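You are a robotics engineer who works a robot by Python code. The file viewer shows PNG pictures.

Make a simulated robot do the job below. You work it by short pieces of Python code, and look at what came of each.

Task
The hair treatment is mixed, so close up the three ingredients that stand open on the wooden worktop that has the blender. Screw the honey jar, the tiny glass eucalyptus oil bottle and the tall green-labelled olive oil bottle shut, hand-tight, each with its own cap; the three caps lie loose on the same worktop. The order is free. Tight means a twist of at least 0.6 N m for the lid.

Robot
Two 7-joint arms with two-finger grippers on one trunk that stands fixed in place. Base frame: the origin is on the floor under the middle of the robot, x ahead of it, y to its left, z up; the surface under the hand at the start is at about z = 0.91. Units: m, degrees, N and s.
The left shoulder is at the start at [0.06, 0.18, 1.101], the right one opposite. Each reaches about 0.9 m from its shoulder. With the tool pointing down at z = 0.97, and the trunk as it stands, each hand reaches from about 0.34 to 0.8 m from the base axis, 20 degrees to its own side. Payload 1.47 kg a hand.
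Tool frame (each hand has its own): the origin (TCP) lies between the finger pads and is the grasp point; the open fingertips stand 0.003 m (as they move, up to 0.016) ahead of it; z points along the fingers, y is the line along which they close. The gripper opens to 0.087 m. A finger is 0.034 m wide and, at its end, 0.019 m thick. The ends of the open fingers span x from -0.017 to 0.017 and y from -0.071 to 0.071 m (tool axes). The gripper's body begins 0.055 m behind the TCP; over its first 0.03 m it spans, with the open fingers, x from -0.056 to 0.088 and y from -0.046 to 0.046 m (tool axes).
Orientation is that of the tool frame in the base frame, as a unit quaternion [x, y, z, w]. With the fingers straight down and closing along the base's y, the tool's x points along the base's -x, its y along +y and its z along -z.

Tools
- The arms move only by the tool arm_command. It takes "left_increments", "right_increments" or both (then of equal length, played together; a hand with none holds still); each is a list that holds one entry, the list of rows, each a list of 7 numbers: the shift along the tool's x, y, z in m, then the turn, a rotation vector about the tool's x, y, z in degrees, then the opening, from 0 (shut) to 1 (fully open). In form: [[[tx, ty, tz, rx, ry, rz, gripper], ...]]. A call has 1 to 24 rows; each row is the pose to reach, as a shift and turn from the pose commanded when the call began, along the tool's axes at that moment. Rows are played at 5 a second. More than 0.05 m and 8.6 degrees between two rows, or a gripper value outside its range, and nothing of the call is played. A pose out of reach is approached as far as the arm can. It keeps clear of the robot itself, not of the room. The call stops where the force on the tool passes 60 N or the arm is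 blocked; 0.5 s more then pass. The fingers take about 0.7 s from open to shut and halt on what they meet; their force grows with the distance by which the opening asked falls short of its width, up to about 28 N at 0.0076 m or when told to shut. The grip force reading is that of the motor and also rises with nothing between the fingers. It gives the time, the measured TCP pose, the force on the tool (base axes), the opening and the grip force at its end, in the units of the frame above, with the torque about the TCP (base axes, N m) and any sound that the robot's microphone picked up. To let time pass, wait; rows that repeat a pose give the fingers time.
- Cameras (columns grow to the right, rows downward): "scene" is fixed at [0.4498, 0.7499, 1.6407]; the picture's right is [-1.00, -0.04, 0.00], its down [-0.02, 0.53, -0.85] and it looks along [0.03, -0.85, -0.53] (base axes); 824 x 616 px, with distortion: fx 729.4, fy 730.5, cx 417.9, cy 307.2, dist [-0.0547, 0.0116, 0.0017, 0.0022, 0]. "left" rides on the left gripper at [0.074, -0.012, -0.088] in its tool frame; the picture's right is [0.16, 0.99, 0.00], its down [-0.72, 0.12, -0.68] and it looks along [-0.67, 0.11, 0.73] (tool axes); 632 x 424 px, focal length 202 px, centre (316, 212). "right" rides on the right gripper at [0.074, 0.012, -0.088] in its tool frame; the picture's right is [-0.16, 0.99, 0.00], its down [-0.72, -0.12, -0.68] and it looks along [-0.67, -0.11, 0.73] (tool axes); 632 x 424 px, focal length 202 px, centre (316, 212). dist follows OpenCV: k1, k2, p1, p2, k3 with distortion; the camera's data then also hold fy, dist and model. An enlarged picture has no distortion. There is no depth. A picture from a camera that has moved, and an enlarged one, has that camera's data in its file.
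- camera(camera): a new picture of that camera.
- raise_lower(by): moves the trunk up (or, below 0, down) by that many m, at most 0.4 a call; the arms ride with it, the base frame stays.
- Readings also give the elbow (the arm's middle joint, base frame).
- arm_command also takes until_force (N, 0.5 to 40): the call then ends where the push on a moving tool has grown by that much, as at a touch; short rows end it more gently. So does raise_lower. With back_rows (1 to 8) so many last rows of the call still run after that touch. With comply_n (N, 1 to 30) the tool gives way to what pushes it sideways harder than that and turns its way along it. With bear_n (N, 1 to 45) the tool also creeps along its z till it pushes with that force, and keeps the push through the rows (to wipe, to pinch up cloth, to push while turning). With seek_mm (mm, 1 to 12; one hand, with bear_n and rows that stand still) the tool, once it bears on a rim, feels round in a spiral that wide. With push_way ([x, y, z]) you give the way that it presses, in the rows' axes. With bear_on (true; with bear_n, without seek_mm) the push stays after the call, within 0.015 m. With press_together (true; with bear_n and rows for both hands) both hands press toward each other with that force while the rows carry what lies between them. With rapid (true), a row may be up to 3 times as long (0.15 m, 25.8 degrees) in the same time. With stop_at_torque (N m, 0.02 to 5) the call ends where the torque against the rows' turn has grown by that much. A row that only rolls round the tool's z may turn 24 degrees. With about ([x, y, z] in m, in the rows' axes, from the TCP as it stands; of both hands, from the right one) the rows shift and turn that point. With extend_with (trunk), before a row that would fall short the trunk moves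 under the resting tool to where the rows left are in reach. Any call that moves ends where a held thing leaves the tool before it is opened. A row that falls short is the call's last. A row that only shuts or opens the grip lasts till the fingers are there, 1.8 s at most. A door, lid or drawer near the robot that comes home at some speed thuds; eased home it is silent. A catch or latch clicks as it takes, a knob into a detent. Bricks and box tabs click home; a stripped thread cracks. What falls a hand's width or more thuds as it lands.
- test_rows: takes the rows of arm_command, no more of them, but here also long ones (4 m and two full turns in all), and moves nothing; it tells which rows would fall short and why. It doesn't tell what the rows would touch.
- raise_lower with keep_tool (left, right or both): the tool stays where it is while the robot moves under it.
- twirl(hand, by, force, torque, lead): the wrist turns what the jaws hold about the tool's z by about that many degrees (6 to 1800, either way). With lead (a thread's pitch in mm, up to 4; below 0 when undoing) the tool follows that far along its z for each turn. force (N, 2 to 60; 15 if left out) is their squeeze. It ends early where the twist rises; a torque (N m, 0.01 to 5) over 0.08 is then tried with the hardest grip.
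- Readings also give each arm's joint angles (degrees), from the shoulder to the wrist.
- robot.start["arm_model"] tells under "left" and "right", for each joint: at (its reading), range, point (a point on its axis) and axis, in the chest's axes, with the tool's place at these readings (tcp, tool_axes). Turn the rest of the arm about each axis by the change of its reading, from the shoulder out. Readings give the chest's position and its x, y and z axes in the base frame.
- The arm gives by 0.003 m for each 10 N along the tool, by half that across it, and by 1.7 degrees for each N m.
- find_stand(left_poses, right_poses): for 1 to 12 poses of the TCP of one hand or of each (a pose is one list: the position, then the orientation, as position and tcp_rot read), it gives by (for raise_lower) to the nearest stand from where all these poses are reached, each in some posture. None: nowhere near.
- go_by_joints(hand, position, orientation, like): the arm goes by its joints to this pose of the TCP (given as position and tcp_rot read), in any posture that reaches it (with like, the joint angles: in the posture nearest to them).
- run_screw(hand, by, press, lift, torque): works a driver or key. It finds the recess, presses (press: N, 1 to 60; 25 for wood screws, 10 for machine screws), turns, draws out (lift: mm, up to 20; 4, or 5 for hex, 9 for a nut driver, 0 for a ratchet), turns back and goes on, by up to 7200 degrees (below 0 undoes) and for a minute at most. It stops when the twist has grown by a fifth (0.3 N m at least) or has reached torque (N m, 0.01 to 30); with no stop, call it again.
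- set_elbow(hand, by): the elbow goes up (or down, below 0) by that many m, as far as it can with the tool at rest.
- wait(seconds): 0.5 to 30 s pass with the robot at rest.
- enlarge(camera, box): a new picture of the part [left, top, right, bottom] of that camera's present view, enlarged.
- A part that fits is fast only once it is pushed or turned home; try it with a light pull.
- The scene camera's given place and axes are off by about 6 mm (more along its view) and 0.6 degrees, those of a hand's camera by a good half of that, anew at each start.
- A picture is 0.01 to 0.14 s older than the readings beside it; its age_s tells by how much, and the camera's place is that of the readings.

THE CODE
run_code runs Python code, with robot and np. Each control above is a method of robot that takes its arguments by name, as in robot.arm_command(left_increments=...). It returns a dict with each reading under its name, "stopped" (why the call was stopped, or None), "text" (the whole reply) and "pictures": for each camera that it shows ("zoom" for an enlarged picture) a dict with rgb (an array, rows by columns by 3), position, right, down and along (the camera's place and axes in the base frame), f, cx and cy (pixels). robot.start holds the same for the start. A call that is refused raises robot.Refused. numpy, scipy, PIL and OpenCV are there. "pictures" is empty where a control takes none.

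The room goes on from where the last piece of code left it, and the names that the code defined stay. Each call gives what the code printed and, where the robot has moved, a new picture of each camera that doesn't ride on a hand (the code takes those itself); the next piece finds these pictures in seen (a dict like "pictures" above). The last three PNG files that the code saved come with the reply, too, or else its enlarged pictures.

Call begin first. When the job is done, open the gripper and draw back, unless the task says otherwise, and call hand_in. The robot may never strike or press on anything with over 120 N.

Request:
begin()

```text
The code runs in /workdir/runs/start0.
time: 0.0
left_position: [0.4332, 0.1694, 1.3915]
left_tcp_rot: [0.0, 1.0, 0.0, 0.0]
left_wrist_force: [-0.1, -0.6, -0.4]
left_torque: [0.01, 0.01, -0.04]
left_opening: 0.087
left_grasp_force: 0.0
left_joint angles: [-23.4, 8.1, 2.2, 71.9, -19.3, 108.1, 20.8]
left_elbow: [0.1394, 0.2656, 1.4505]
right_position: [0.5026, -0.1924, 1.351]
right_tcp_rot: [0.001, 1.0, 0.0, 0.0]
right_wrist_force: [0.5, -0.6, -0.5]
right_torque: [0.0, -0.01, 0.03]
right_opening: 0.087
right_grasp_force: 0.0
right_joint angles: [-10.3, 16.1, 10.1, 66.6, -22.2, 103.7, 16.1]
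right_elbow: [0.1939, -0.2683, 1.4285]
trunk travel left (down, up): [-0.1, 0.13]
chest position: [0.0295, -0.0004, 1.101]
chest axes: [[1.0, -0.0002, 0.0], [0.0002, 1.0, 0.0], [0.0, 0.0, 1.0]]
at 0 s; pictures: scene
```

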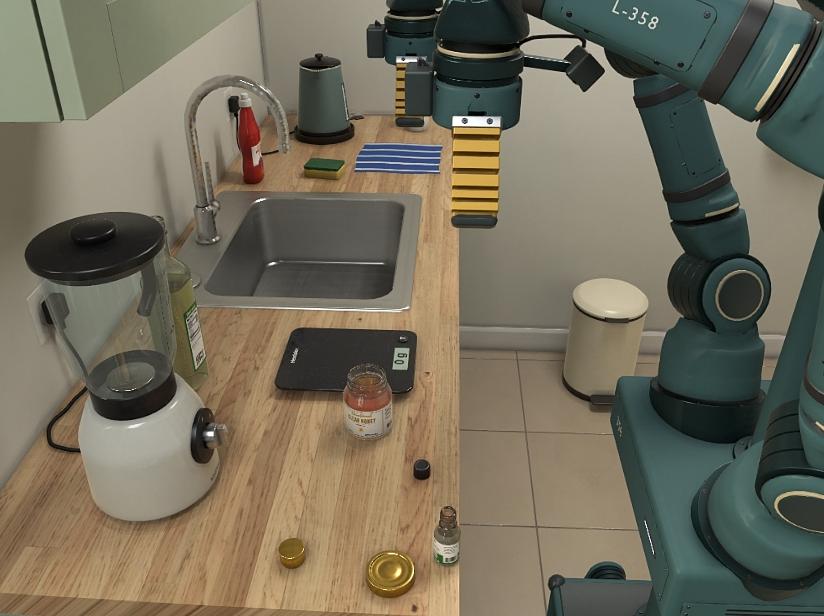

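```python
from PIL import Image
import json
print(robot.start.keys())
print(json.dumps(robot.start["arm_model"]))
def save(p,name):
    Image.fromarray(np.asarray(p['rgb']).astype(np.uint8)).save(name)
for c in ['left','right']:
    r=robot.camera(camera=c)
    p=r['pictures'][c]; save(p,c+'.png')
    print({k:v for k,v in p.items() if k!='rgb'})
r=robot.enlarge(camera='scene',box=[260,340,500,616])
p=r['pictures']['zoom']; save(p,'z.png')
print({k:v for k,v in p.items() if k!='rgb'},p['rgb'].shape)
print({k:v for k,v in robot.start['pictures']['scene'].items() if k!='rgb'})
```

```text
dict_keys(['stopped', 'text', 'time', 'left_position', 'left_tcp_rot', 'left_wrist_force', 'left_torque', 'left_opening', 'left_grasp_force', 'left_joint angles', 'left_elbow', 'right_position', 'right_tcp_rot', 'right_wrist_force', 'right_torque', 'right_opening', 'right_grasp_force', 'right_joint angles', 'right_elbow', 'trunk travel left (down, up)', 'chest position', 'chest axes', 'pictures', 'arm_model'])
{"left": {"at": [-23.37, 8.06, 2.23, 71.86, -19.31, 108.06, 20.84], "range": [[-129.0, 129.0], [-84.0, 118.0], [-147.0, 147.0], [2.0, 147.0], [-164.0, 164.0], [-115.0, 115.0], [-172.0, 172.0]], "point": [[0.03, 0.1229, -0.1556], [0.03, 0.1797, 0.0], [0.0441, 0.2111, 0.1037], [0.1103, 0.2674, 0.3461], [0.2, 0.2465, 0.4131], [0.403, 0.1692, 0.4839], [0.403, 0.1692, 0.4139]], "axis": [[0.0, 0.3429, 0.9394], [0.3966, 0.8623, -0.3148], [-0.1287, -0.2873, -0.9492], [0.4317, 0.8454, -0.3144], [-0.8885, 0.3384, -0.3101], [0.3559, 0.9345, 0.0], [-0.0001, 0.0, 1.0]], "slides": [false, false, false, false, false, false, false], "tcp": [0.403, 0.1692, 0.2915], "tool_axes": [[-1.0, 0.0002, -0.0001], [0.0002, 1.0, 0.0], [0.0001, 0.0, -1.0]]}, "right": {"at": [-10.27, 16.1, 10.15, 66.58, -22.21,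 103.75, 16.09], "range": [[-129.0, 129.0], [-84.0, 118.0], [-147.0, 147.0], [2.0, 147.0], [-164.0, 164.0], [-115.0, 115.0], [-172.0, 172.0]], "point": [[0.03, -0.1229, -0.1556], [0.03, -0.1797, 0.0], [0.0598, -0.2106, 0.1004], [0.1631, -0.2671, 0.3295], [0.2594, -0.2542, 0.3888], [0.4727, -0.1929, 0.4431], [0.4727, -0.1929, 0.3731]], "axis": [[0.0, 0.3429, -0.9394], [-0.1783, 0.9243, 0.3374], [0.2729, -0.283, 0.9195], [-0.3421, 0.8647, 0.3677], [0.9336, 0.2682, 0.2378], [-0.2763, 0.9611, 0.0006], [0.0, 0.0006, -1.0]], "slides": [false, false, false, false, false, false, false], "tcp": [0.4727, -0.1928, 0.2507], "tool_axes": [[-1.0, 0.0009, 0.0], [0.0009, 1.0, 0.0006], [0.0, 0.0006, -1.0]]}}
{'position': array([0.3599, 0.1569, 1.4809]), 'right': array([-0.1564,  0.9877, -0.0014]), 'down': array([0.7237, 0.1155, 0.6804]), 'along': array([ 0.6721,  0.1054, -0.7329]), 'f': 202.5, 'cx': 316.0, 'cy': 212.0, 'age_s': 0.042}
{'position': array([ 0.429 , -0.1797,  1.4389]), 'right': array([ 0.1579,  0.9875, -0.0012]), 'down': array([ 0.7231, -0.1149,  0.6813]), 'along': array([ 0.6726, -0.1085, -0.7321]), 'f': 202.5, 'cx': 316.0, 'cy': 212.0, 'age_s': 0.041}
{'position': array([0.4498, 0.7499, 1.6407]), 'right': array([-0.9992, -0.0397,  0.    ]), 'down': array([-0.0211,  0.531 , -0.8471]), 'along': array([ 0.0337, -0.8464, -0.5315]), 'f': 1604.0, 'cx': 497.3, 'cy': -72.2, 'age_s': 0.056} (613, 824, 3)
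{'position': array([0.4498, 0.7499, 1.6407]), 'right': array([-0.9992, -0.0397,  0.    ]), 'down': array([-0.0211,  0.531 , -0.8471]), 'along': array([ 0.0337, -0.8464, -0.5315]), 'f': 729.4, 'cx': 417.9, 'cy': 307.2, 'fy': 730.5, 'dist': array([-0.0547,  0.0116,  0.0017,  0.0022,  0.    ]), 'model': 'radial', 'age_s': 0.056}
at 0 s; pictures: left.png, right.png, z.png
```

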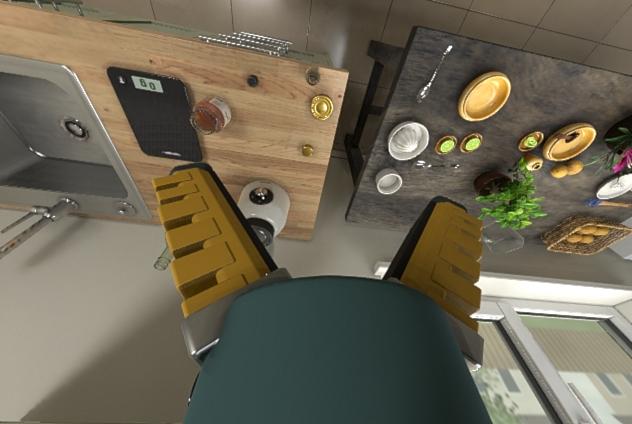

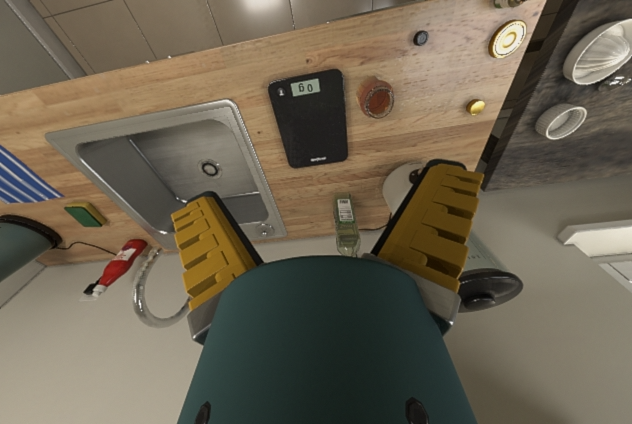

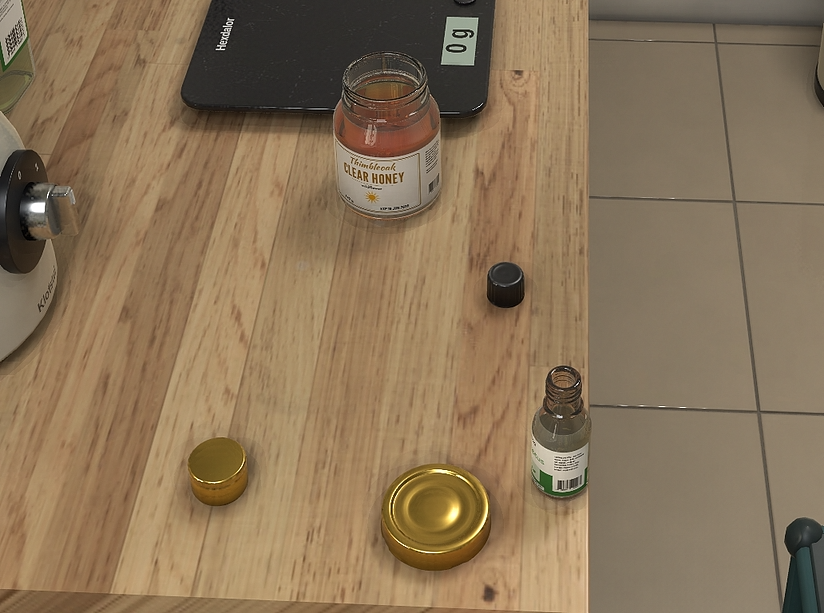

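```python
import cv2
from scipy.spatial.transform import Rotation as R
np.set_printoptions(precision=4,suppress=True)
def ray(p,u,v):
    if 'dist' in p and p.get('dist') is not None:
        K=np.array([[p['f'],0,p['cx']],[0,p.get('fy',p['f']),p['cy']],[0,0,1]])
        x,y=cv2.undistortPoints(np.array([[[u,v]]],float),K,np.array(p['dist']))[0,0]
    else:
        x,y=(u-p['cx'])/p['f'],(v-p['cy'])/p['f']
    d=x*np.array(p['right'])+y*np.array(p['down'])+np.array(p['along'])
    return np.array(p['position']),d/np.linalg.norm(d)
def onz(p,u,v,z):
    o,d=ray(p,u,v); return o+d*(z-o[2])/d[2]
def proj(p,X):
    X=np.atleast_2d(X)-p['position']
    c=np.stack([X@p['right'],X@p['down'],X@p['along']],1)
    if 'dist' in p and p.get('dist') is not None:
        K=np.array([[p['f'],0,p['cx']],[0,p.get('fy',p['f']),p['cy']],[0,0,1]])
        return cv2.projectPoints(c,np.zeros(3),np.zeros(3),K,np.array(p['dist']))[0][:,0]
    return c[:,:2]/c[:,2:]*p['f']+[p['cx'],p['cy']]
def tri(rays):
    A=np.zeros((3,3));b=np.zeros(3)
    for o,d in rays:
        M=np.eye(3)-np.outer(d,d);A+=M;b+=M@o
    X=np.linalg.solve(A,b)
    return X,[float(np.linalg.norm(np.cross(X-o,d))) for o,d in rays]
def zoom(cam,box,name):
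    p=robot.enlarge(camera=cam,box=[int(round(b)) for b in box])['pictures']['zoom']; save(p,name); return p
def cam(c,name=None):
    p=robot.camera(camera=c)['pictures'][c]
    if name: save(p,name)
    return p
S0=robot.start['pictures']['scene']
L0=cam('left');R0=cam('right')
for n,(s,l,r) in dict(blackcap=((422,466),(253,80),(421,37)),goldsmall=((292,548),(308,150),(477,106)),lid=((390,569),(322,106),(510,38))).items():
    print(n,tri([ray(S0,*s),ray(L0,*l),ray(R0,*r)]))
print('honey',tri([ray(S0,367,377),ray(L0,206,119),ray(R0,380,101)]))
print('euc',tri([ray(S0,448,513),ray(L0,314,77)]))
print('olive top',tri([ray(S0,157,220),ray(L0,160,265)]))
for n,s in dict(edge1=(459,300),edge2=(460,600),olivebase=(190,385),blbase=(150,500),end1=(0,593),end2=(440,614)).items(): print(n,onz(S0,*s,0.91))
zs1=zoom('scene',[20,190,260,420],'z1.png')
zs2=zoom('left',[130,150,310,290],'z2.png')
zs3=zoom('right',[280,160,420,280],'z3.png')
```

```text
blackcap (array([0.4772, 0.0202, 0.9224]), [0.0045665452727519365, 0.005109369631654953, 0.0040561255839560335])
goldsmall (array([0.6269, 0.1704, 0.9274]), [0.002495662405830709, 0.004952631831377574, 0.003503528331931679])
lid (array([0.5073, 0.1909, 0.9219]), [0.0027268569198037928, 0.004111632500408342, 0.003172507637527714])
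honey (array([ 0.5563, -0.0715,  1.0017]), [0.003739347315850476, 0.005709230465320343, 0.003252885089230605])
euc (array([0.4384, 0.1645, 0.9943]), [0.0001061816443012855, 0.00010618164430130123])
olive top (array([ 0.8514, -0.1561,  1.2053]), [0.001429413569227299, 0.001429413569227124])
edge1 [ 0.4185 -0.4427  0.91  ]
edge2 [0.4226 0.219  0.91  ]
olivebase [ 0.8562 -0.1627  0.91  ]
blbase [0.8356 0.0842 0.91  ]
end1 [0.965 0.238 0.91 ]
end2 [0.4454 0.2383 0.91  ]
at 0 s; pictures: z1.png, z2.png, z3.png
```

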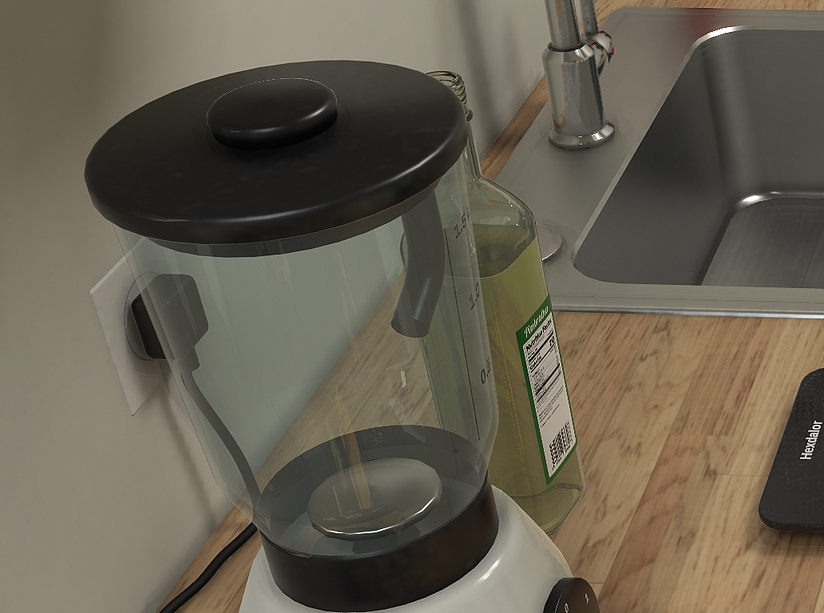

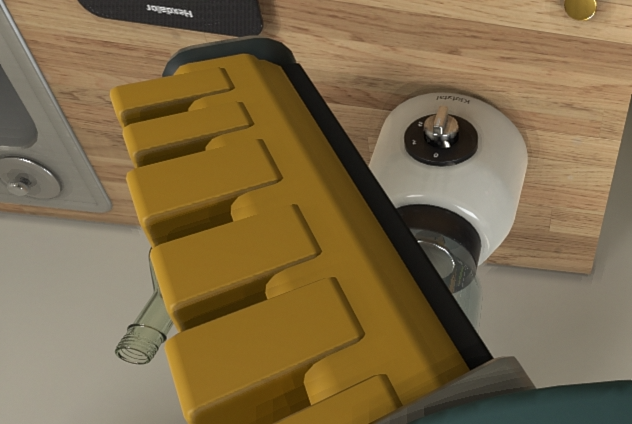

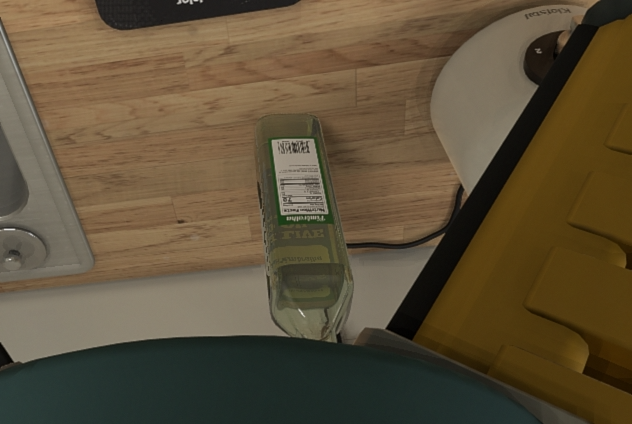

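```python
ST=dict(robot.start)
def upd(r):
    global ST
    for k,v in r.items():
        if k not in('pictures',): ST[k]=v
    return r
def pose(h): return np.array(ST[h+'_position'],float),R.from_quat(ST[h+'_tcp_rot'])
RD=R.from_quat([0,1,0,0])
def down(yaw): return R.from_euler('z',yaw,degrees=True)*RD
def horiz(yaw,tilt=0):  # camera beneath, fingers along yaw, tilt>0 points down
    return R.from_euler('z',yaw,degrees=True)*R.from_euler('y',-(90-tilt),degrees=True)*RD
GR={'left':1.0,'right':1.0}
def yawof(Rm):
    y=Rm.apply([0,1,0]); return np.degrees(np.arctan2(-y[0],y[1]))
def show(h):
    p,r=pose(h)
    print(h,'t',ST['time'],'p',p,'z',r.apply([0,0,1]),'yaw %.1f'%yawof(r),'F',ST[h+'_wrist_force'],'T',ST[h+'_torque'],'open',ST[h+'_opening'],'gf',ST[h+'_grasp_force'],'q',ST[h+'_joint angles'],'stop',ST['stopped'])
def cmd(h,rows,**kw):
    rows=[[float(x) for x in r] for r in rows]
    r=upd(robot.arm_command(**{h+'_increments':[rows]},**kw)); GR[h]=rows[-1][6]; return r
def mkrows(h,P,Rm,g,step,dang,smooth=True):
    p0,r0=pose(h)
    d=r0.inv().apply(np.array(P)-p0); rv=(r0.inv()*Rm).as_rotvec(degrees=True)
    n=max(1,int(np.ceil(max(np.linalg.norm(d)/step,np.linalg.norm(rv)/dang))))
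    return d,rv,n
def move(h,P=None,Rm=None,g=None,step=0.025,dang=5.5,**kw):
    p0,r0=pose(h)
    if P is None:P=p0
    if Rm is None:Rm=r0
    if g is None:g=GR[h]
    while True:
        d,rv,n=mkrows(h,P,Rm,g,step,dang)
        if n<=23:
            s=np.arange(1,n+1)/n
            if n>=4: s=0.6*s+0.4*(1-np.cos(np.pi*s))/2
            rows=[[*(d*a),*(rv*a),g] for a in s]
            return cmd(h,rows,**kw)
        k=int(np.ceil(n/23)); m=int(np.ceil(n/k))
        r=cmd(h,[[*(d*a),*(rv*a),g] for a in np.arange(1,m+1)/n],**kw)
        if r['stopped']: return r
def rel(h,dP=(0,0,0),g=None,step=0.01,hold=0,**kw):
    p0,r0=pose(h)
    if g is None:g=GR[h]
    d=r0.inv().apply(np.array(dP,float)); n=max(1,int(np.ceil(np.linalg.norm(d)/step-1e-6)))
    rows=[[*(d*a),0,0,0,g] for a in np.arange(1,n+1)/n]; rows+= [rows[-1]]*hold
    return cmd(h,rows,**kw)
def grip(h,g,n=2): return cmd(h,[[0,0,0,0,0,0,g]]*n)
def test(h,P,Rm):
    d,rv,n=mkrows(h,P,Rm,1,1,1)
    return robot.test_rows(**{h+'_increments':[[[*map(float,d),*map(float,rv),GR[h]]]]})['text']
r=move('left',[0.5,0.14,1.10],down(0)); print(r['text']); print(r.keys())
p=cam('left','a.png')
zoom('scene',[300,150,560,450],'b.png')
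```

```text
time: 3.1
left_position: [0.4995, 0.1397, 1.1011]
left_tcp_rot: [0.0, 1.0, 0.0, 0.0]
left_wrist_force: [0.9, -1.0, 0.5]
left_torque: [0.02, -0.02, 0.0]
left_opening: 0.087
left_grasp_force: 0.0
left_joint angles: [-15.4, 19.4, -2.6, 106.1, -21.5, 61.0, 24.5]
left_elbow: [0.211, 0.2558, 1.4244]
right_position: [0.5026, -0.1924, 1.3511]
right_tcp_rot: [0.001, 1.0, 0.0, 0.0]
right_wrist_force: [0.3, -0.5, 0.0]
right_torque: [-0.02, -0.03, -0.02]
right_opening: 0.087
right_grasp_force: 0.1
right_joint angles: [-10.3, 16.1, 10.1, 66.6, -22.2, 103.7, 16.1]
right_elbow: [0.1939, -0.2683, 1.4285]
left joints allow a turn about the tool's z of: [210.0, -220.0]
trunk travel left (down, up): [-0.1, 0.13]
chest position: [0.0295, -0.0003, 1.101]
chest axes: [[1.0, 0.0, 0.0], [0.0, 1.0, -0.0001], [0.0, 0.0001, 1.0]]
dict_keys(['stopped', 'text', 'time', 'left_position', 'left_tcp_rot', 'left_wrist_force', 'left_torque', 'left_opening', 'left_grasp_force', 'left_joint angles', 'left_elbow', 'right_position', 'right_tcp_rot', 'right_wrist_force', 'right_torque', 'right_opening', 'right_grasp_force', 'right_joint angles', 'right_elbow', "left joints allow a turn about the tool's z of", 'trunk travel left (down, up)', 'chest position', 'chest axes', 'pictures'])
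at 3 s; pictures: scene, a.png, b.png
```

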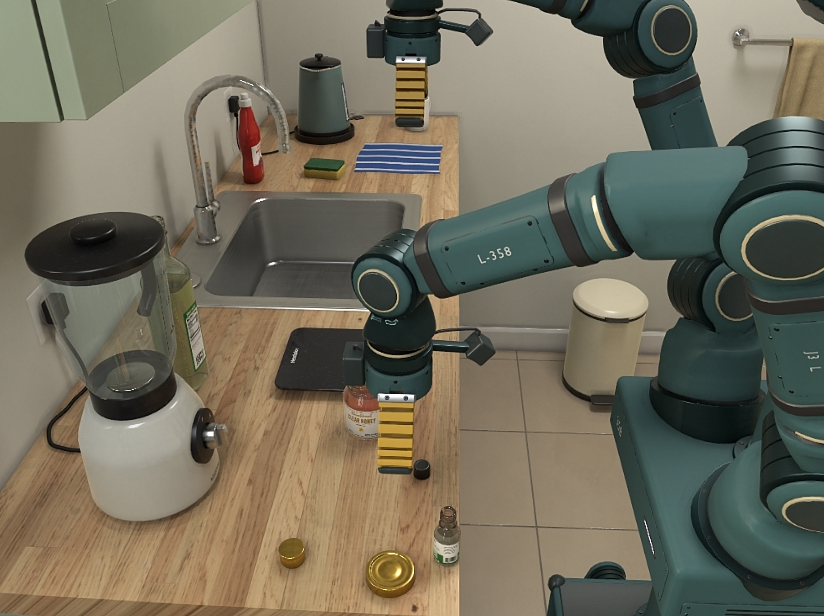

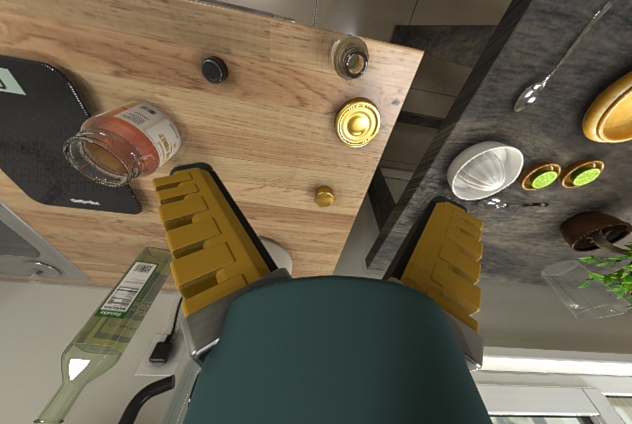

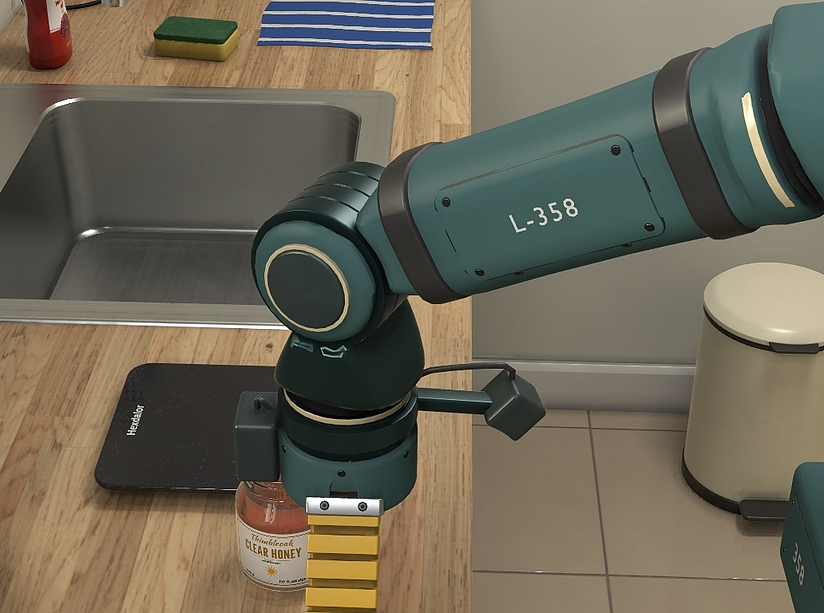

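```python
views=[]
def snap(h):
    p=cam(h); P,Rm=pose(h); p['tp']=P; p['tr']=Rm; p['h']=h; return p
def zsnap(h,box,name=None):
    p=robot.enlarge(camera=h,box=[int(round(b)) for b in box])['pictures']['zoom']
    P,Rm=pose(h); p['tp']=P; p['tr']=Rm; p['h']=h
    if name: save(p,name)
    return p
def zat(h,X,half,name=None):
    p=cam(h); u,v=proj(p,X)[0]
    w=half*1.49
    u=np.clip(u,w,632-w); v=np.clip(v,half,424-half)
    return zsnap(h,[u-w,v-half,u+w,v+half],name)
for P,yaw in [([0.5,0.14,1.10],0),([0.53,0.12,1.08],-50),([0.55,0.12,1.08],-100),([0.54,0.08,1.08],50),([0.56,0.08,1.08],100),([0.58,0.10,1.08],150),([0.55,0.05,1.14],30),([0.53,0.1,1.06],0)]:
    r=move('left',P,down(yaw),dang=7); upd(robot.wait(seconds=0.5)); 
    v=snap('left'); v['z']=zsnap('left',[130,0,500,248]); views.append(v); show('left')
im=np.vstack([np.hstack([views[i]['z']['rgb'],views[i+1]['z']['rgb']]) for i in (0,2,4,6)])
Image.fromarray(im).save('a.png')
```

```text
left t 4.1 p [0.5002 0.1395 1.0986] z [ 0.  0. -1.] yaw -0.0 F [-0.1, 0.6, -0.3] T [-0.02, 0.03, -0.01] open 0.087 gf 0.1 q [-15.3, 19.5, -2.6, 106.0, -21.5, 60.9, 24.4] stop None
left t 6.7 p [0.5309 0.1221 1.0803] z [-0.001   0.0027 -1.    ] yaw -50.1 F [-0.3, 0.8, -0.7] T [-0.01, 0.01, -0.01] open 0.087 gf 0.1 q [-8.9, 25.8, 6.1, 100.8, -25.4, 61.4, -21.5] stop None
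left t 9.2 p [0.5495 0.1187 1.08  ] z [-0.0033 -0.0054 -1.    ] yaw -100.0 F [-1.2, 0.1, 0.9] T [0.02, -0.03, -0.02] open 0.087 gf 0.0 q [-1.7, 29.2, 15.6, 96.4, -29.6, 64.5, -69.0] stop None
left t 14.4 p [0.5403 0.0802 1.0823] z [ 0.0054  0.0025 -1.    ] yaw 50.2 F [0.6, -0.6, 0.4] T [0.04, 0.0, -0.01] open 0.087 gf 0.0 q [-28.7, 30.1, -14.8, 97.3, -14.1, 59.4, 73.4] stop None
left t 16.9 p [0.5601 0.0794 1.0787] z [-0.0031  0.0026 -1.    ] yaw 99.8 F [0.2, -0.6, -0.1] T [0.01, 0.02, -0.01] open 0.087 gf 0.0 q [-35.3, 34.7, -26.0, 92.7, -6.0, 60.4, 116.0] stop None
left t 19.3 p [0.5805 0.1005 1.0796] z [ 0.  0. -1.] yaw 150.1 F [-0.9, 0.2, -0.1] T [0.01, -0.01, 0.01] open 0.087 gf 0.0 q [-39.9, 38.9, -38.2, 88.9, 3.5, 61.7, 156.2] stop None
left t 23.8 p [0.549  0.0513 1.1393] z [-0.0019 -0.0005 -1.    ] yaw 29.9 F [-0.2, 0.4, -0.5] T [0.0, 0.01, 0.0] open 0.087 gf 0.1 q [-30.0, 30.2, -10.9, 88.0, -14.2, 69.9, 55.9] stop None
left t 25.7 p [0.5294 0.098  1.0602] z [ 0.006  0.    -1.   ] yaw 0.1 F [-0.4, 0.1, -1.3] T [-0.01, 0.02, -0.02] open 0.087 gf 0.1 q [-20.7, 28.3, -6.9, 102.0, -19.6, 56.3, 26.4] stop None
at 26 s; pictures: scene, a.png
```

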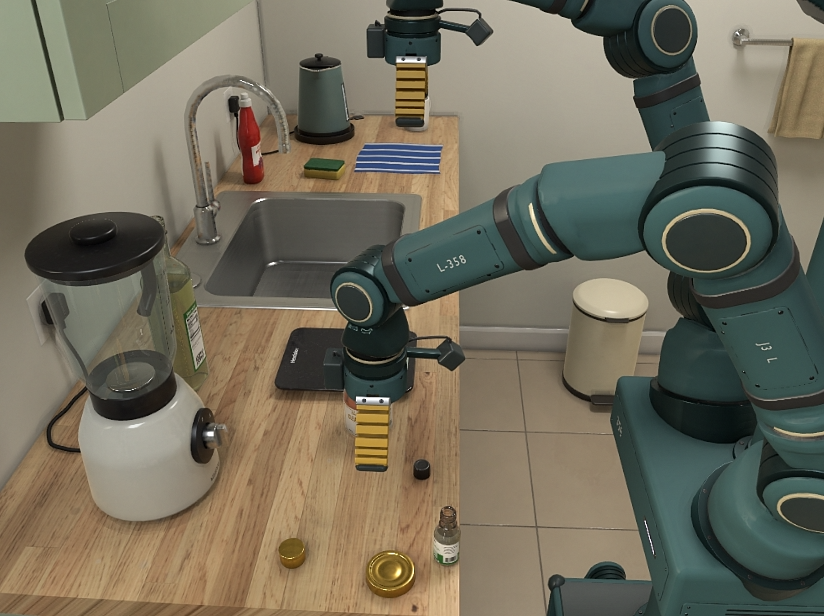

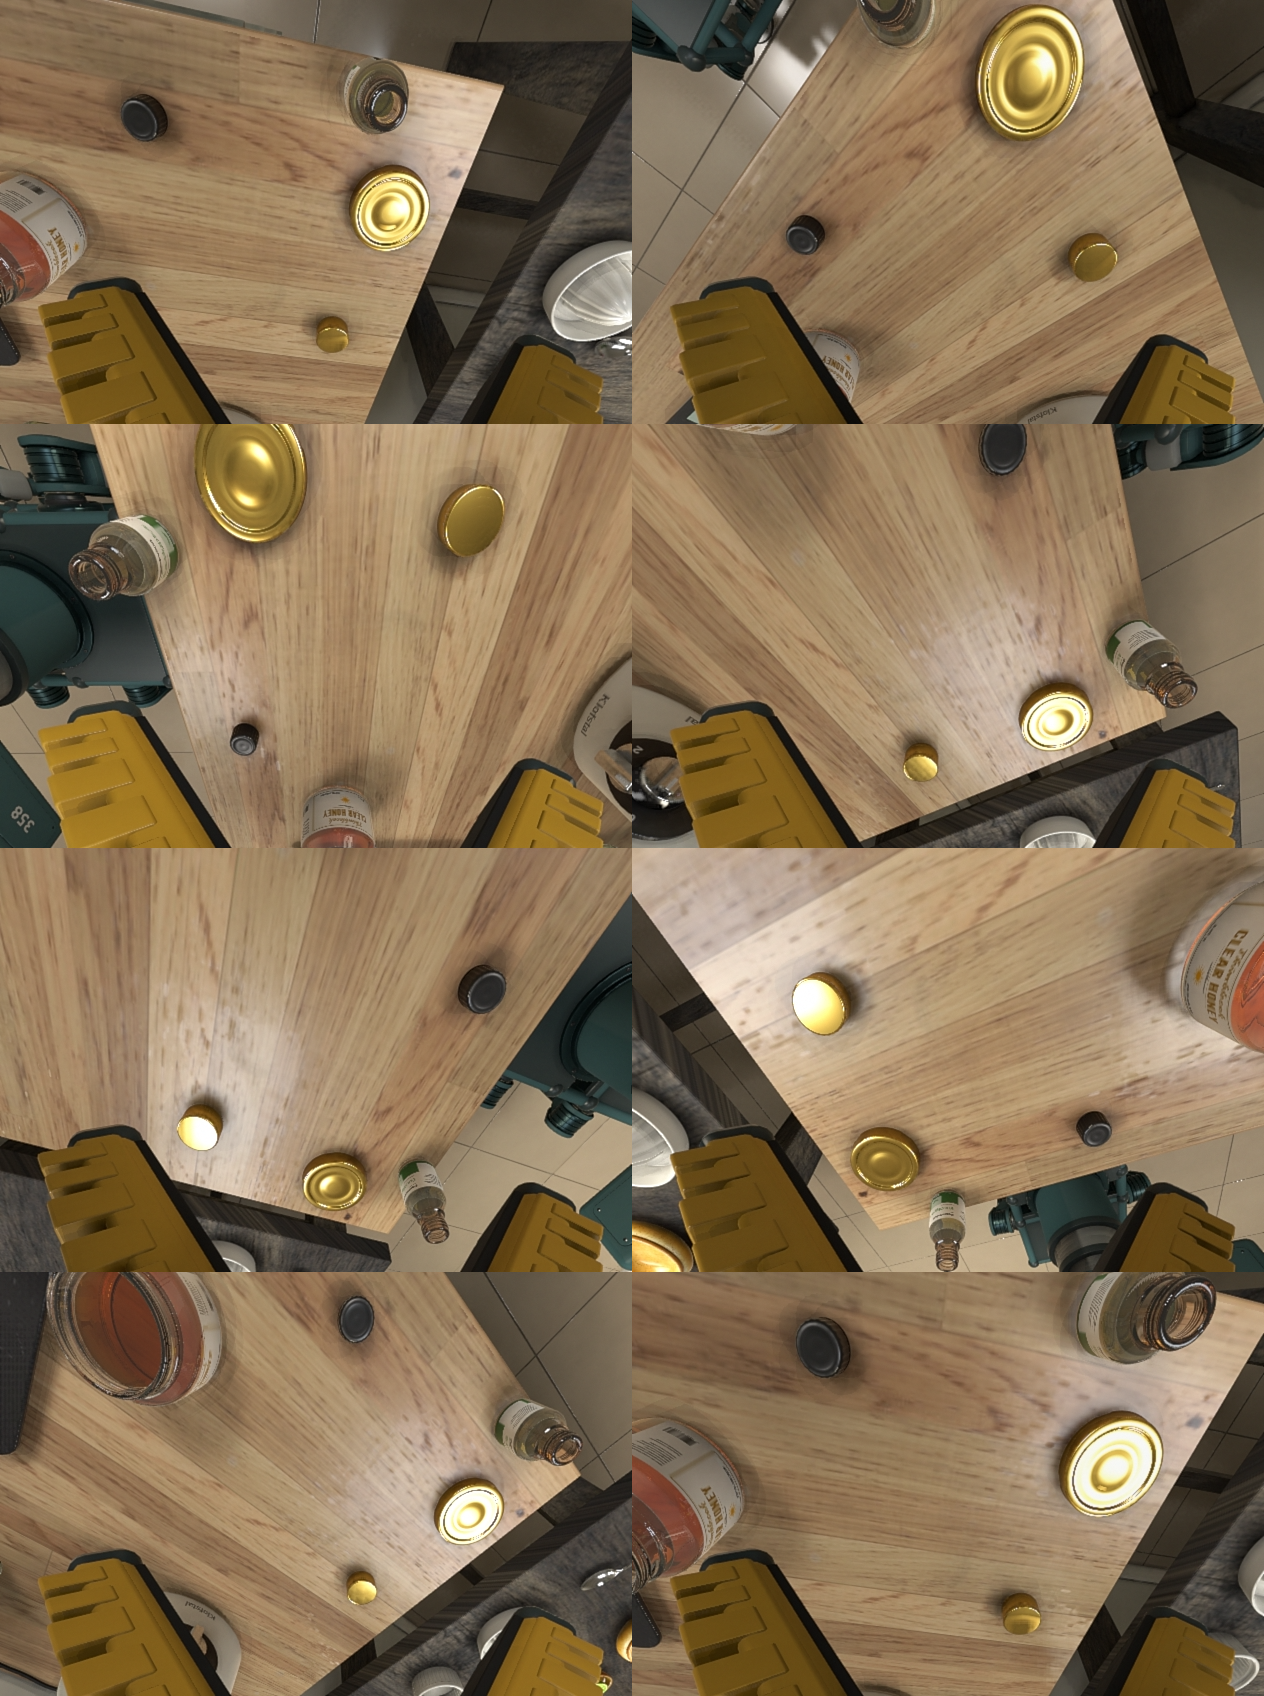

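```python
from scipy.optimize import least_squares
CAL={'left':np.zeros(6),'right':np.zeros(6),'scene':np.zeros(6)}
def cor(p,c=None):
    if c is None: c=CAL[p.get('h','scene')]
    M=np.stack([p['right'],p['down'],p['along']],1)
    M=R.from_matrix(M).as_matrix()
    q=dict(p); q['position']=np.array(p['position'])+M@c[:3]
    M2=M@R.from_rotvec(c[3:]).as_matrix()
    q['right'],q['down'],q['along']=M2.T
    return q
def ortho(p,z,x0,x1,y0,y1,res):
    xs=np.arange(x0,x1,res);ys=np.arange(y0,y1,res)
    X,Y=np.meshgrid(xs,ys[::-1])
    Pts=np.stack([X.ravel(),Y.ravel(),np.full(X.size,z)],1)
    uv=proj(p,Pts).reshape(*X.shape,2).astype(np.float32)
    dep=((Pts-p['position'])@p['along']).reshape(X.shape)
    uv[dep<0.01]=-10
    img=cv2.remap(np.asarray(p['rgb']).astype(np.uint8),uv[...,0]-0.5,uv[...,1]-0.5,cv2.INTER_CUBIC)
    H,W=p['rgb'].shape[:2]
    ok=(uv[...,0]>1)&(uv[...,0]<W-1)&(uv[...,1]>1)&(uv[...,1]<H-1)
    return img,ok,uv
def hp(img):
    g=np.log(cv2.cvtColor(img,cv2.COLOR_RGB2GRAY).astype(np.float32)+10)
    return cv2.GaussianBlur(g,(0,0),1.2)-cv2.GaussianBlur(g,(0,0),7)
def matches(ps,z,box,res=0.0005,w=28,s=24,thr=0.7):
    O=[ortho(cor(p),z,*box,res) for p in ps]; Hh=[hp(o[0]) for o in O]; M=[]
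    for i in range(len(ps)):
        for j in range(i+1,len(ps)):
            for y in range(w+s,Hh[i].shape[0]-w-s,30):
                for x in range(w+s,Hh[i].shape[1]-w-s,30):
                    if not(O[i][1][y-w:y+w+1,x-w:x+w+1].all() and O[j][1][y-w-4:y+w+5,x-w-4:x+w+5].all()):continue
                    t=Hh[i][y-w:y+w+1,x-w:x+w+1]
                    if t.std()>0.075: continue
                    c=cv2.matchTemplate(Hh[j][y-w-s:y+w+s+1,x-w-s:x+w+s+1],t,cv2.TM_CCOEFF_NORMED)
                    _,m,_,(a,b)=cv2.minMaxLoc(c)
                    if m<thr or min(a,b)<1 or max(a,b)>2*s-1: continue
                    da=0.5*(c[b,a-1]-c[b,a+1])/(c[b,a-1]-2*m+c[b,a+1]); db=0.5*(c[b-1,a]-c[b+1,a])/(c[b-1,a]-2*m+c[b+1,a])
                    u2=cv2.getRectSubPix(O[j][2][...,0].copy(),(1,1),(float(x+a-s+da),float(y+b-s+db)))[0,0]
                    v2=cv2.getRectSubPix(O[j][2][...,1].copy(),(1,1),(float(x+a-s+da),float(y+b-s+db)))[0,0]
                    M.append((i,j,*O[i][2][y,x],u2,v2))
    return np.array(M)
def onzv(p,uv,z):
    x=(uv[:,0]-p['cx'])/p['f'];y=(uv[:,1]-p['cy'])/p['f']
    d=np.outer(x,p['right'])+np.outer(y,p['down'])+p['along']
    return p['position']+d*((z-p['position'][2])/d[:,2])[:,None]
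def resid(ps,M,c,z):
    qs=[cor(p,c) for p in ps]; A=np.zeros((len(M),3));B=A.copy()
    for k,q in enumerate(qs):
        m=M[:,0]==k; A[m]=onzv(q,M[m,2:4],z); m=M[:,1]==k; B[m]=onzv(q,M[m,4:6],z)
    return (A-B)[:,:2]
ps=[v['z'] for v in views]; ZT=0.91
for it in range(2):
    M=matches(ps,ZT,(0.42,0.75,-0.06,0.235)); print(len(M))
    f=lambda x: np.r_[resid(ps,M,x[:6],x[6]).ravel()*1000,x[:3]/0.004*0.5,x[3:6]/0.006*0.5]
    s=least_squares(f,np.r_[CAL['left'],ZT],loss='cauchy',f_scale=0.5,x_scale=0.001)
    CAL['left']=s.x[:6]; ZT=s.x[6]
    e=np.linalg.norm(resid(ps,M,s.x[:6],ZT),axis=1)*1000
    print(s.x,np.percentile(e,[50,80,95]))
Image.fromarray(np.vstack([np.hstack([ortho(cor(ps[i+k]),ZT+0.015,0.40,0.70,-0.05,0.25,0.0008)[0] for k in range(4)]) for i in (0,4)])).save('a.png')
```

```text
4914
[-0.0031  0.115  -0.1211  0.002  -0.0101  0.0077  1.0848] [0.7436 1.5626 2.0152]
4775
[-0.003   0.116  -0.1222  0.0023 -0.0106  0.0078  1.0861] [0.741  1.572  1.9936]
at 26 s; pictures: a.png
```

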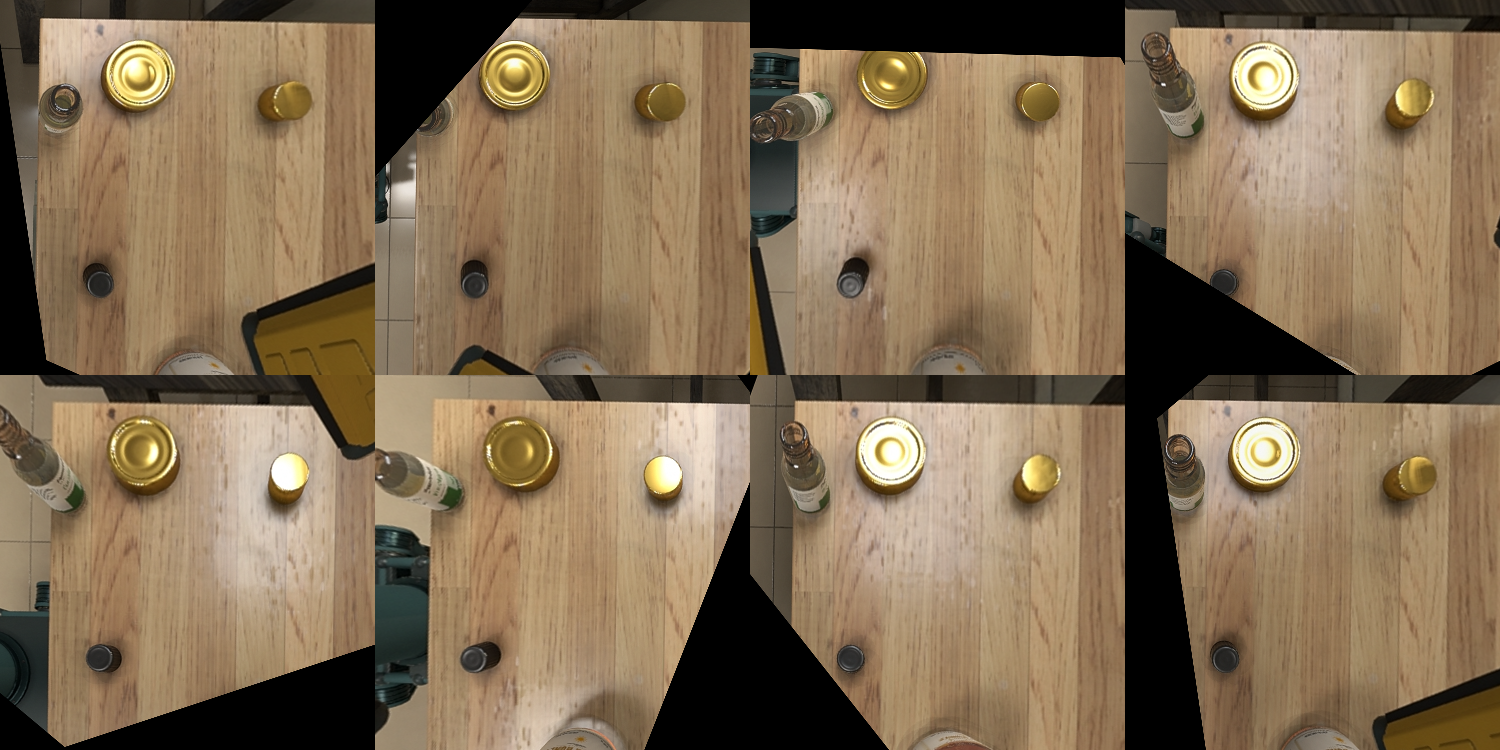

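```python
def calib(ps,h,box,z=0.91,it=2,fixz=False):
    n=len(ps)
    for _ in range(it):
        M=matches(ps,z,box)
        def rs(x):
            qs=[cor(p,x[:6]+x[7+6*k:13+6*k]) for k,p in enumerate(ps)]; A=np.zeros((len(M),3));B=A.copy()
            for k,q in enumerate(qs):
                m=M[:,0]==k; A[m]=onzv(q,M[m,2:4],x[6]); m=M[:,1]==k; B[m]=onzv(q,M[m,4:6],x[6])
            return (A-B)[:,:2]
        W=1/np.sqrt(len(M)/150)
        def f(x):
            e=rs(x).ravel()/0.0002; e=np.sign(e)*np.sqrt(np.log1p(e*e))*W
            pv=x[7:].reshape(n,6)/np.r_[[0.0005]*3,[0.002]*3]
            return np.r_[e,x[:3]/0.003,x[3:6]/0.006,(x[6]-z)/(1e-5 if fixz else 0.004),pv.ravel()]
        s=least_squares(f,np.r_[CAL[h],z,np.zeros(6*n)],x_scale=0.001,max_nfev=40)
        CAL[h]=s.x[:6]
        print(len(M),s.x[:7],np.percentile(np.linalg.norm(rs(s.x),axis=1)*1000,[50,80,95]))
    print(s.x[7:].reshape(n,6)*1000)
    return s.x
CAL['left']=np.zeros(6)
xl=calib(ps,'left',(0.42,0.75,-0.06,0.235))
for v in views:
    print(v['tr'].inv().apply(v['z']['position']-v['tp']),v['tr'].inv().apply(v['z']['along']),v['z']['position']-v['position'])
```

```text
4914 [-0.004  -0.0005  0.0023  0.0029 -0.0041  0.0008  0.914 ] [0.1234 0.2928 0.9191]
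4920 [-0.004  -0.0005  0.0022  0.003  -0.0043  0.0012  0.914 ] [0.1175 0.2833 1.0479]
[[-0.224  -0.2921  0.4726  0.4458  0.8123 -0.2891]
 [ 0.0686  0.2434  0.561  -0.7008  0.5605 -0.5704]
 [ 0.0293 -0.1241 -0.0271 -0.3588 -0.7058  0.003 ]
 [-0.4579  0.066  -0.2258 -0.0343 -0.8762  0.5168]
 [ 0.1851 -0.4244 -0.0746  1.7267 -0.3065  0.1238]
 [-0.3329  0.2611  0.3179 -0.5581 -1.3503 -0.9096]
 [ 0.0601  0.6834 -0.2574 -0.3889 -0.8364  0.6952]
 [ 0.5623 -0.4255 -0.7045  0.1944  2.2218  0.5605]]
[ 0.0736 -0.0111 -0.09  ] [-0.6723  0.1065  0.7325] [0. 0. 0.]
[ 0.0749 -0.0128 -0.0893] [-0.6721  0.1081  0.7325] [0. 0. 0.]
[ 0.0748 -0.012  -0.0893] [-0.67    0.1106  0.7341] [0. 0. 0.]
[ 0.0743 -0.0108 -0.0868] [-0.6716  0.1062  0.7333] [0. 0. 0.]
[ 0.0732 -0.0117 -0.0891] [-0.6725  0.1088  0.7321] [0. 0. 0.]
[ 0.0738 -0.0111 -0.0886] [-0.6716  0.1102  0.7327] [0. 0. 0.]
[ 0.0757 -0.0118 -0.0878] [-0.6731  0.108   0.7317] [0. 0. 0.]
[ 0.0732 -0.0118 -0.0891] [-0.6716  0.105   0.7333] [0. 0. 0.]
at 26 s; pictures: none, as the robot has not moved
```

```python
rep=[]
for i in range(6):
    cmd('left',[[0,0,-0.006,0,0,0,1],[0,0,0,0,0,0,1],[0,0,0,0,0,0,1]]); upd(robot.wait(seconds=0.5))
    v=zsnap('left',[220,40,400,160]); rep.append(v)
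    sh=cv2.phaseCorrelate(hp(rep[0]['rgb']),hp(v['rgb']))[0]
    print(v['tp'],v['tr'].as_quat(),v['position'],v['along'],np.array(sh)/v['f']*0.24*1000,ST['left_joint angles'])
```

```text
[0.5295 0.0982 1.0604] [-0.001  1.     0.     0.003] [0.4559 0.0863 1.1491] [ 0.6757  0.1067 -0.7294] [0. 0.] [-20.7, 28.3, -6.9, 102.0, -19.6, 56.4, 26.4]
[0.5296 0.0982 1.0605] [-0.001  1.     0.     0.003] [0.4559 0.0863 1.1492] [ 0.6757  0.1067 -0.7294] [-0.0481 -0.0934] [-20.7, 28.3, -6.9, 102.0, -19.6, 56.4, 26.4]
[0.5296 0.0983 1.0604] [-0.001  1.     0.     0.003] [0.4559 0.0864 1.149 ] [ 0.6756  0.1067 -0.7294] [-0.0876 -0.0115] [-20.7, 28.3, -6.9, 102.0, -19.6, 56.4, 26.4]
[0.5297 0.0985 1.0605] [-0.001  1.     0.     0.003] [0.4561 0.0866 1.1492] [ 0.6757  0.1067 -0.7294] [-0.4282 -0.3552] [-20.6, 28.3, -6.9, 101.9, -19.5, 56.4, 26.3]
[0.5295 0.0985 1.06  ] [-0.001  1.     0.     0.003] [0.4559 0.0866 1.1486] [ 0.6757  0.1067 -0.7294] [-0.3068  0.0539] [-20.6, 28.3, -6.9, 102.0, -19.6, 56.3, 26.3]
[0.5297 0.0979 1.0605] [-0.001  1.     0.     0.003] [0.4552 0.0872 1.1482] [ 0.6758  0.1076 -0.7292] [-0.3445 -0.2281] [-20.6, 28.3, -6.9, 102.0, -19.6, 56.3, 26.3]
at 33 s; pictures: scene, 058_zoom.png, 061_zoom.png, 064_zoom.png
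```

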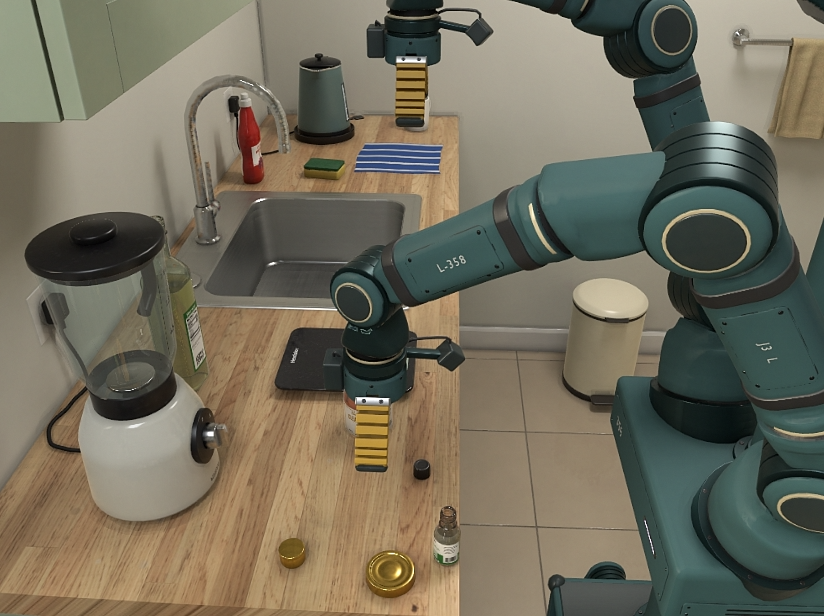

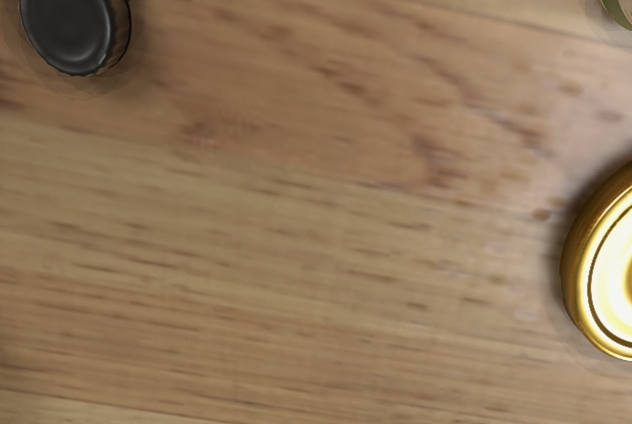

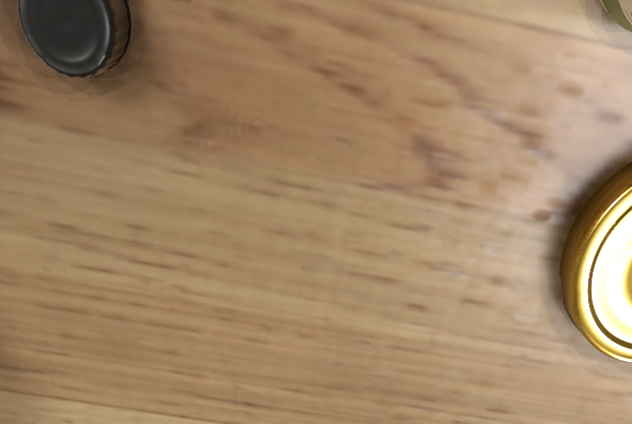

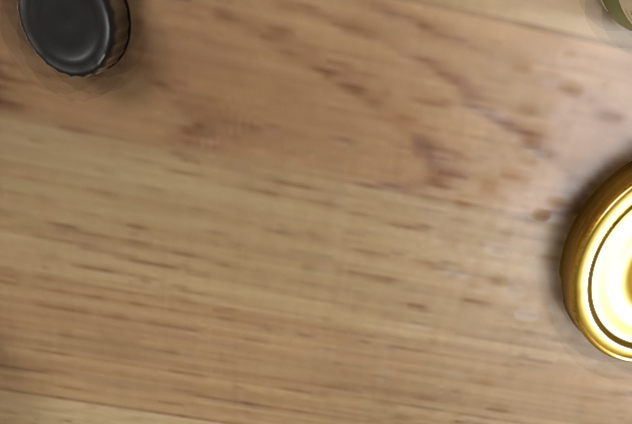

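```python
ZT=0.914
def T(lst): return tri([ray(cor(p),u,v) for p,u,v in lst])
print('black',T([(ps[0],142,119),(ps[1],170,236),(ps[2],243,319),(ps[4],487,144),(ps[5],464,286),(ps[6],354,48),(ps[7],188,77)]))
print('gold',T([(ps[0],332,339),(ps[1],463,262),(ps[2],474,97),(ps[3],289,343),(ps[4],198,283),(ps[5],186,157),(ps[6],361,319),(ps[7],390,348)]))
print('lid',T([(ps[0],390,211),(ps[1],400,76),(ps[3],425,297),(ps[4],334,338),(ps[5],252,315),(ps[6],470,243),(ps[7],482,196)]))
print('euc',T([(ps[0],383,104),(ps[2],93,149),(ps[3],549,268),(ps[4],434,387),(ps[6],565,177),(ps[7],551,38)]))
def circ(c,r,n=72,ax=None):
    t=np.linspace(0,2*np.pi,n,endpoint=False); P=np.stack([np.cos(t),np.sin(t),0*t],1)*r
    if ax is not None: P=ax.apply(P)
    return np.array(c)+P
def overlay(p,curves,sc=1,col=(0,255,0),dots=True):
    im=np.asarray(p['rgb']).astype(np.uint8).copy()
    if sc!=1: im=cv2.resize(im,None,fx=sc,fy=sc,interpolation=cv2.INTER_CUBIC)
    q=cor(p)
    for C in curves:
        for u,v in proj(q,C)*sc-0.5:
            if abs(u)<5000 and abs(v)<5000: cv2.circle(im,(int(round(u*8)),int(round(v*8))),7,col,-1,cv2.LINE_AA,3)
    return im
def crop(p,X,half,curves,out=320):
    q=cor(p); u,v=proj(q,X)[0]; dist=(np.array(X)-q['position'])@q['along']; hpx=half/dist*q['f']; s=out/(2*hpx)
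    A=np.array([[s,0,out/2-(u-0.5)*s-0.5],[0,s,out/2-(v-0.5)*s-0.5]])
    im=cv2.warpAffine(np.asarray(p['rgb']).astype(np.uint8),A,(out,out),flags=cv2.INTER_CUBIC)
    for C in curves:
        for a,b in (proj(q,C)-[u,v])*s+out/2-0.5:
            if abs(a)<5000 and abs(b)<5000: cv2.circle(im,(int(round(a*8)),int(round(b*8))),7,(0,255,0),-1,cv2.LINE_AA,3)
    return im
def tile(ims,n,name='a.png'):
    ims=list(ims)
    while len(ims)%n: ims.append(np.zeros_like(ims[0]))
    Image.fromarray(np.vstack([np.hstack(ims[i:i+n]) for i in range(0,len(ims),n)])).save(name)
```

```text
black (array([0.4794, 0.0211, 0.9271]), [0.0004523344543561367, 0.0021046180462942956, 0.0005409302267892517, 0.001280011115370041, 0.0006882544819658549, 0.001676286401542375, 0.0017407465837697424])
gold (array([0.6309, 0.1695, 0.9298]), [0.0005121540117249213, 0.0005180980674604817, 0.00031605799385215564, 0.0014797852704734272, 0.0006870669574210421, 0.0006608338401943978, 0.0014879091252717048, 0.0014528099258422872])
lid (array([0.5107, 0.1916, 0.9222]), [0.0007237374070161304, 0.0010787827857372738, 0.0006932253459600695, 0.0012092154252245268, 0.0007640058967713484, 0.0006113104192783646, 0.0006776164972042747])
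euc (array([0.4449, 0.1589, 0.9899]), [0.0021606811612271937, 0.0013177443749863118, 0.0015739285708101902, 0.0029718911620343334, 0.0008661748813406723, 0.0013196318812956195])
at 33 s; pictures: none, as the robot has not moved
```

```python
ims=[]
def cyl(c,r,z0,z1,n=40): return [circ([c[0],c[1],z0],r,n),circ([c[0],c[1],z1],r,n)]
for i in (0,2,4,5): ims.append(crop(ps[i],[0.4794,0.0211,0.92],0.025,cyl([0.4794,0.0211],0.0105,0.912,0.929)))
for i in (0,2,3,5): ims.append(crop(ps[i],[0.6309,0.1695,0.92],0.03,cyl([0.6309,0.1695],0.015,0.912,0.930)))
for i in (0,1,4,5): ims.append(crop(ps[i],[0.5107,0.1916,0.92],0.04,cyl([0.5107,0.1916],0.028,0.912,0.924)))
for i in (0,2,3,4): ims.append(crop(ps[i],[0.4449,0.1589,0.96],0.05,cyl([0.4449,0.1589],0.0155,0.912,0.96)+[circ([0.4449,0.1589,0.99],0.008,30)]))
tile(ims,4)
```

```text
at 33 s; pictures: a.png
```

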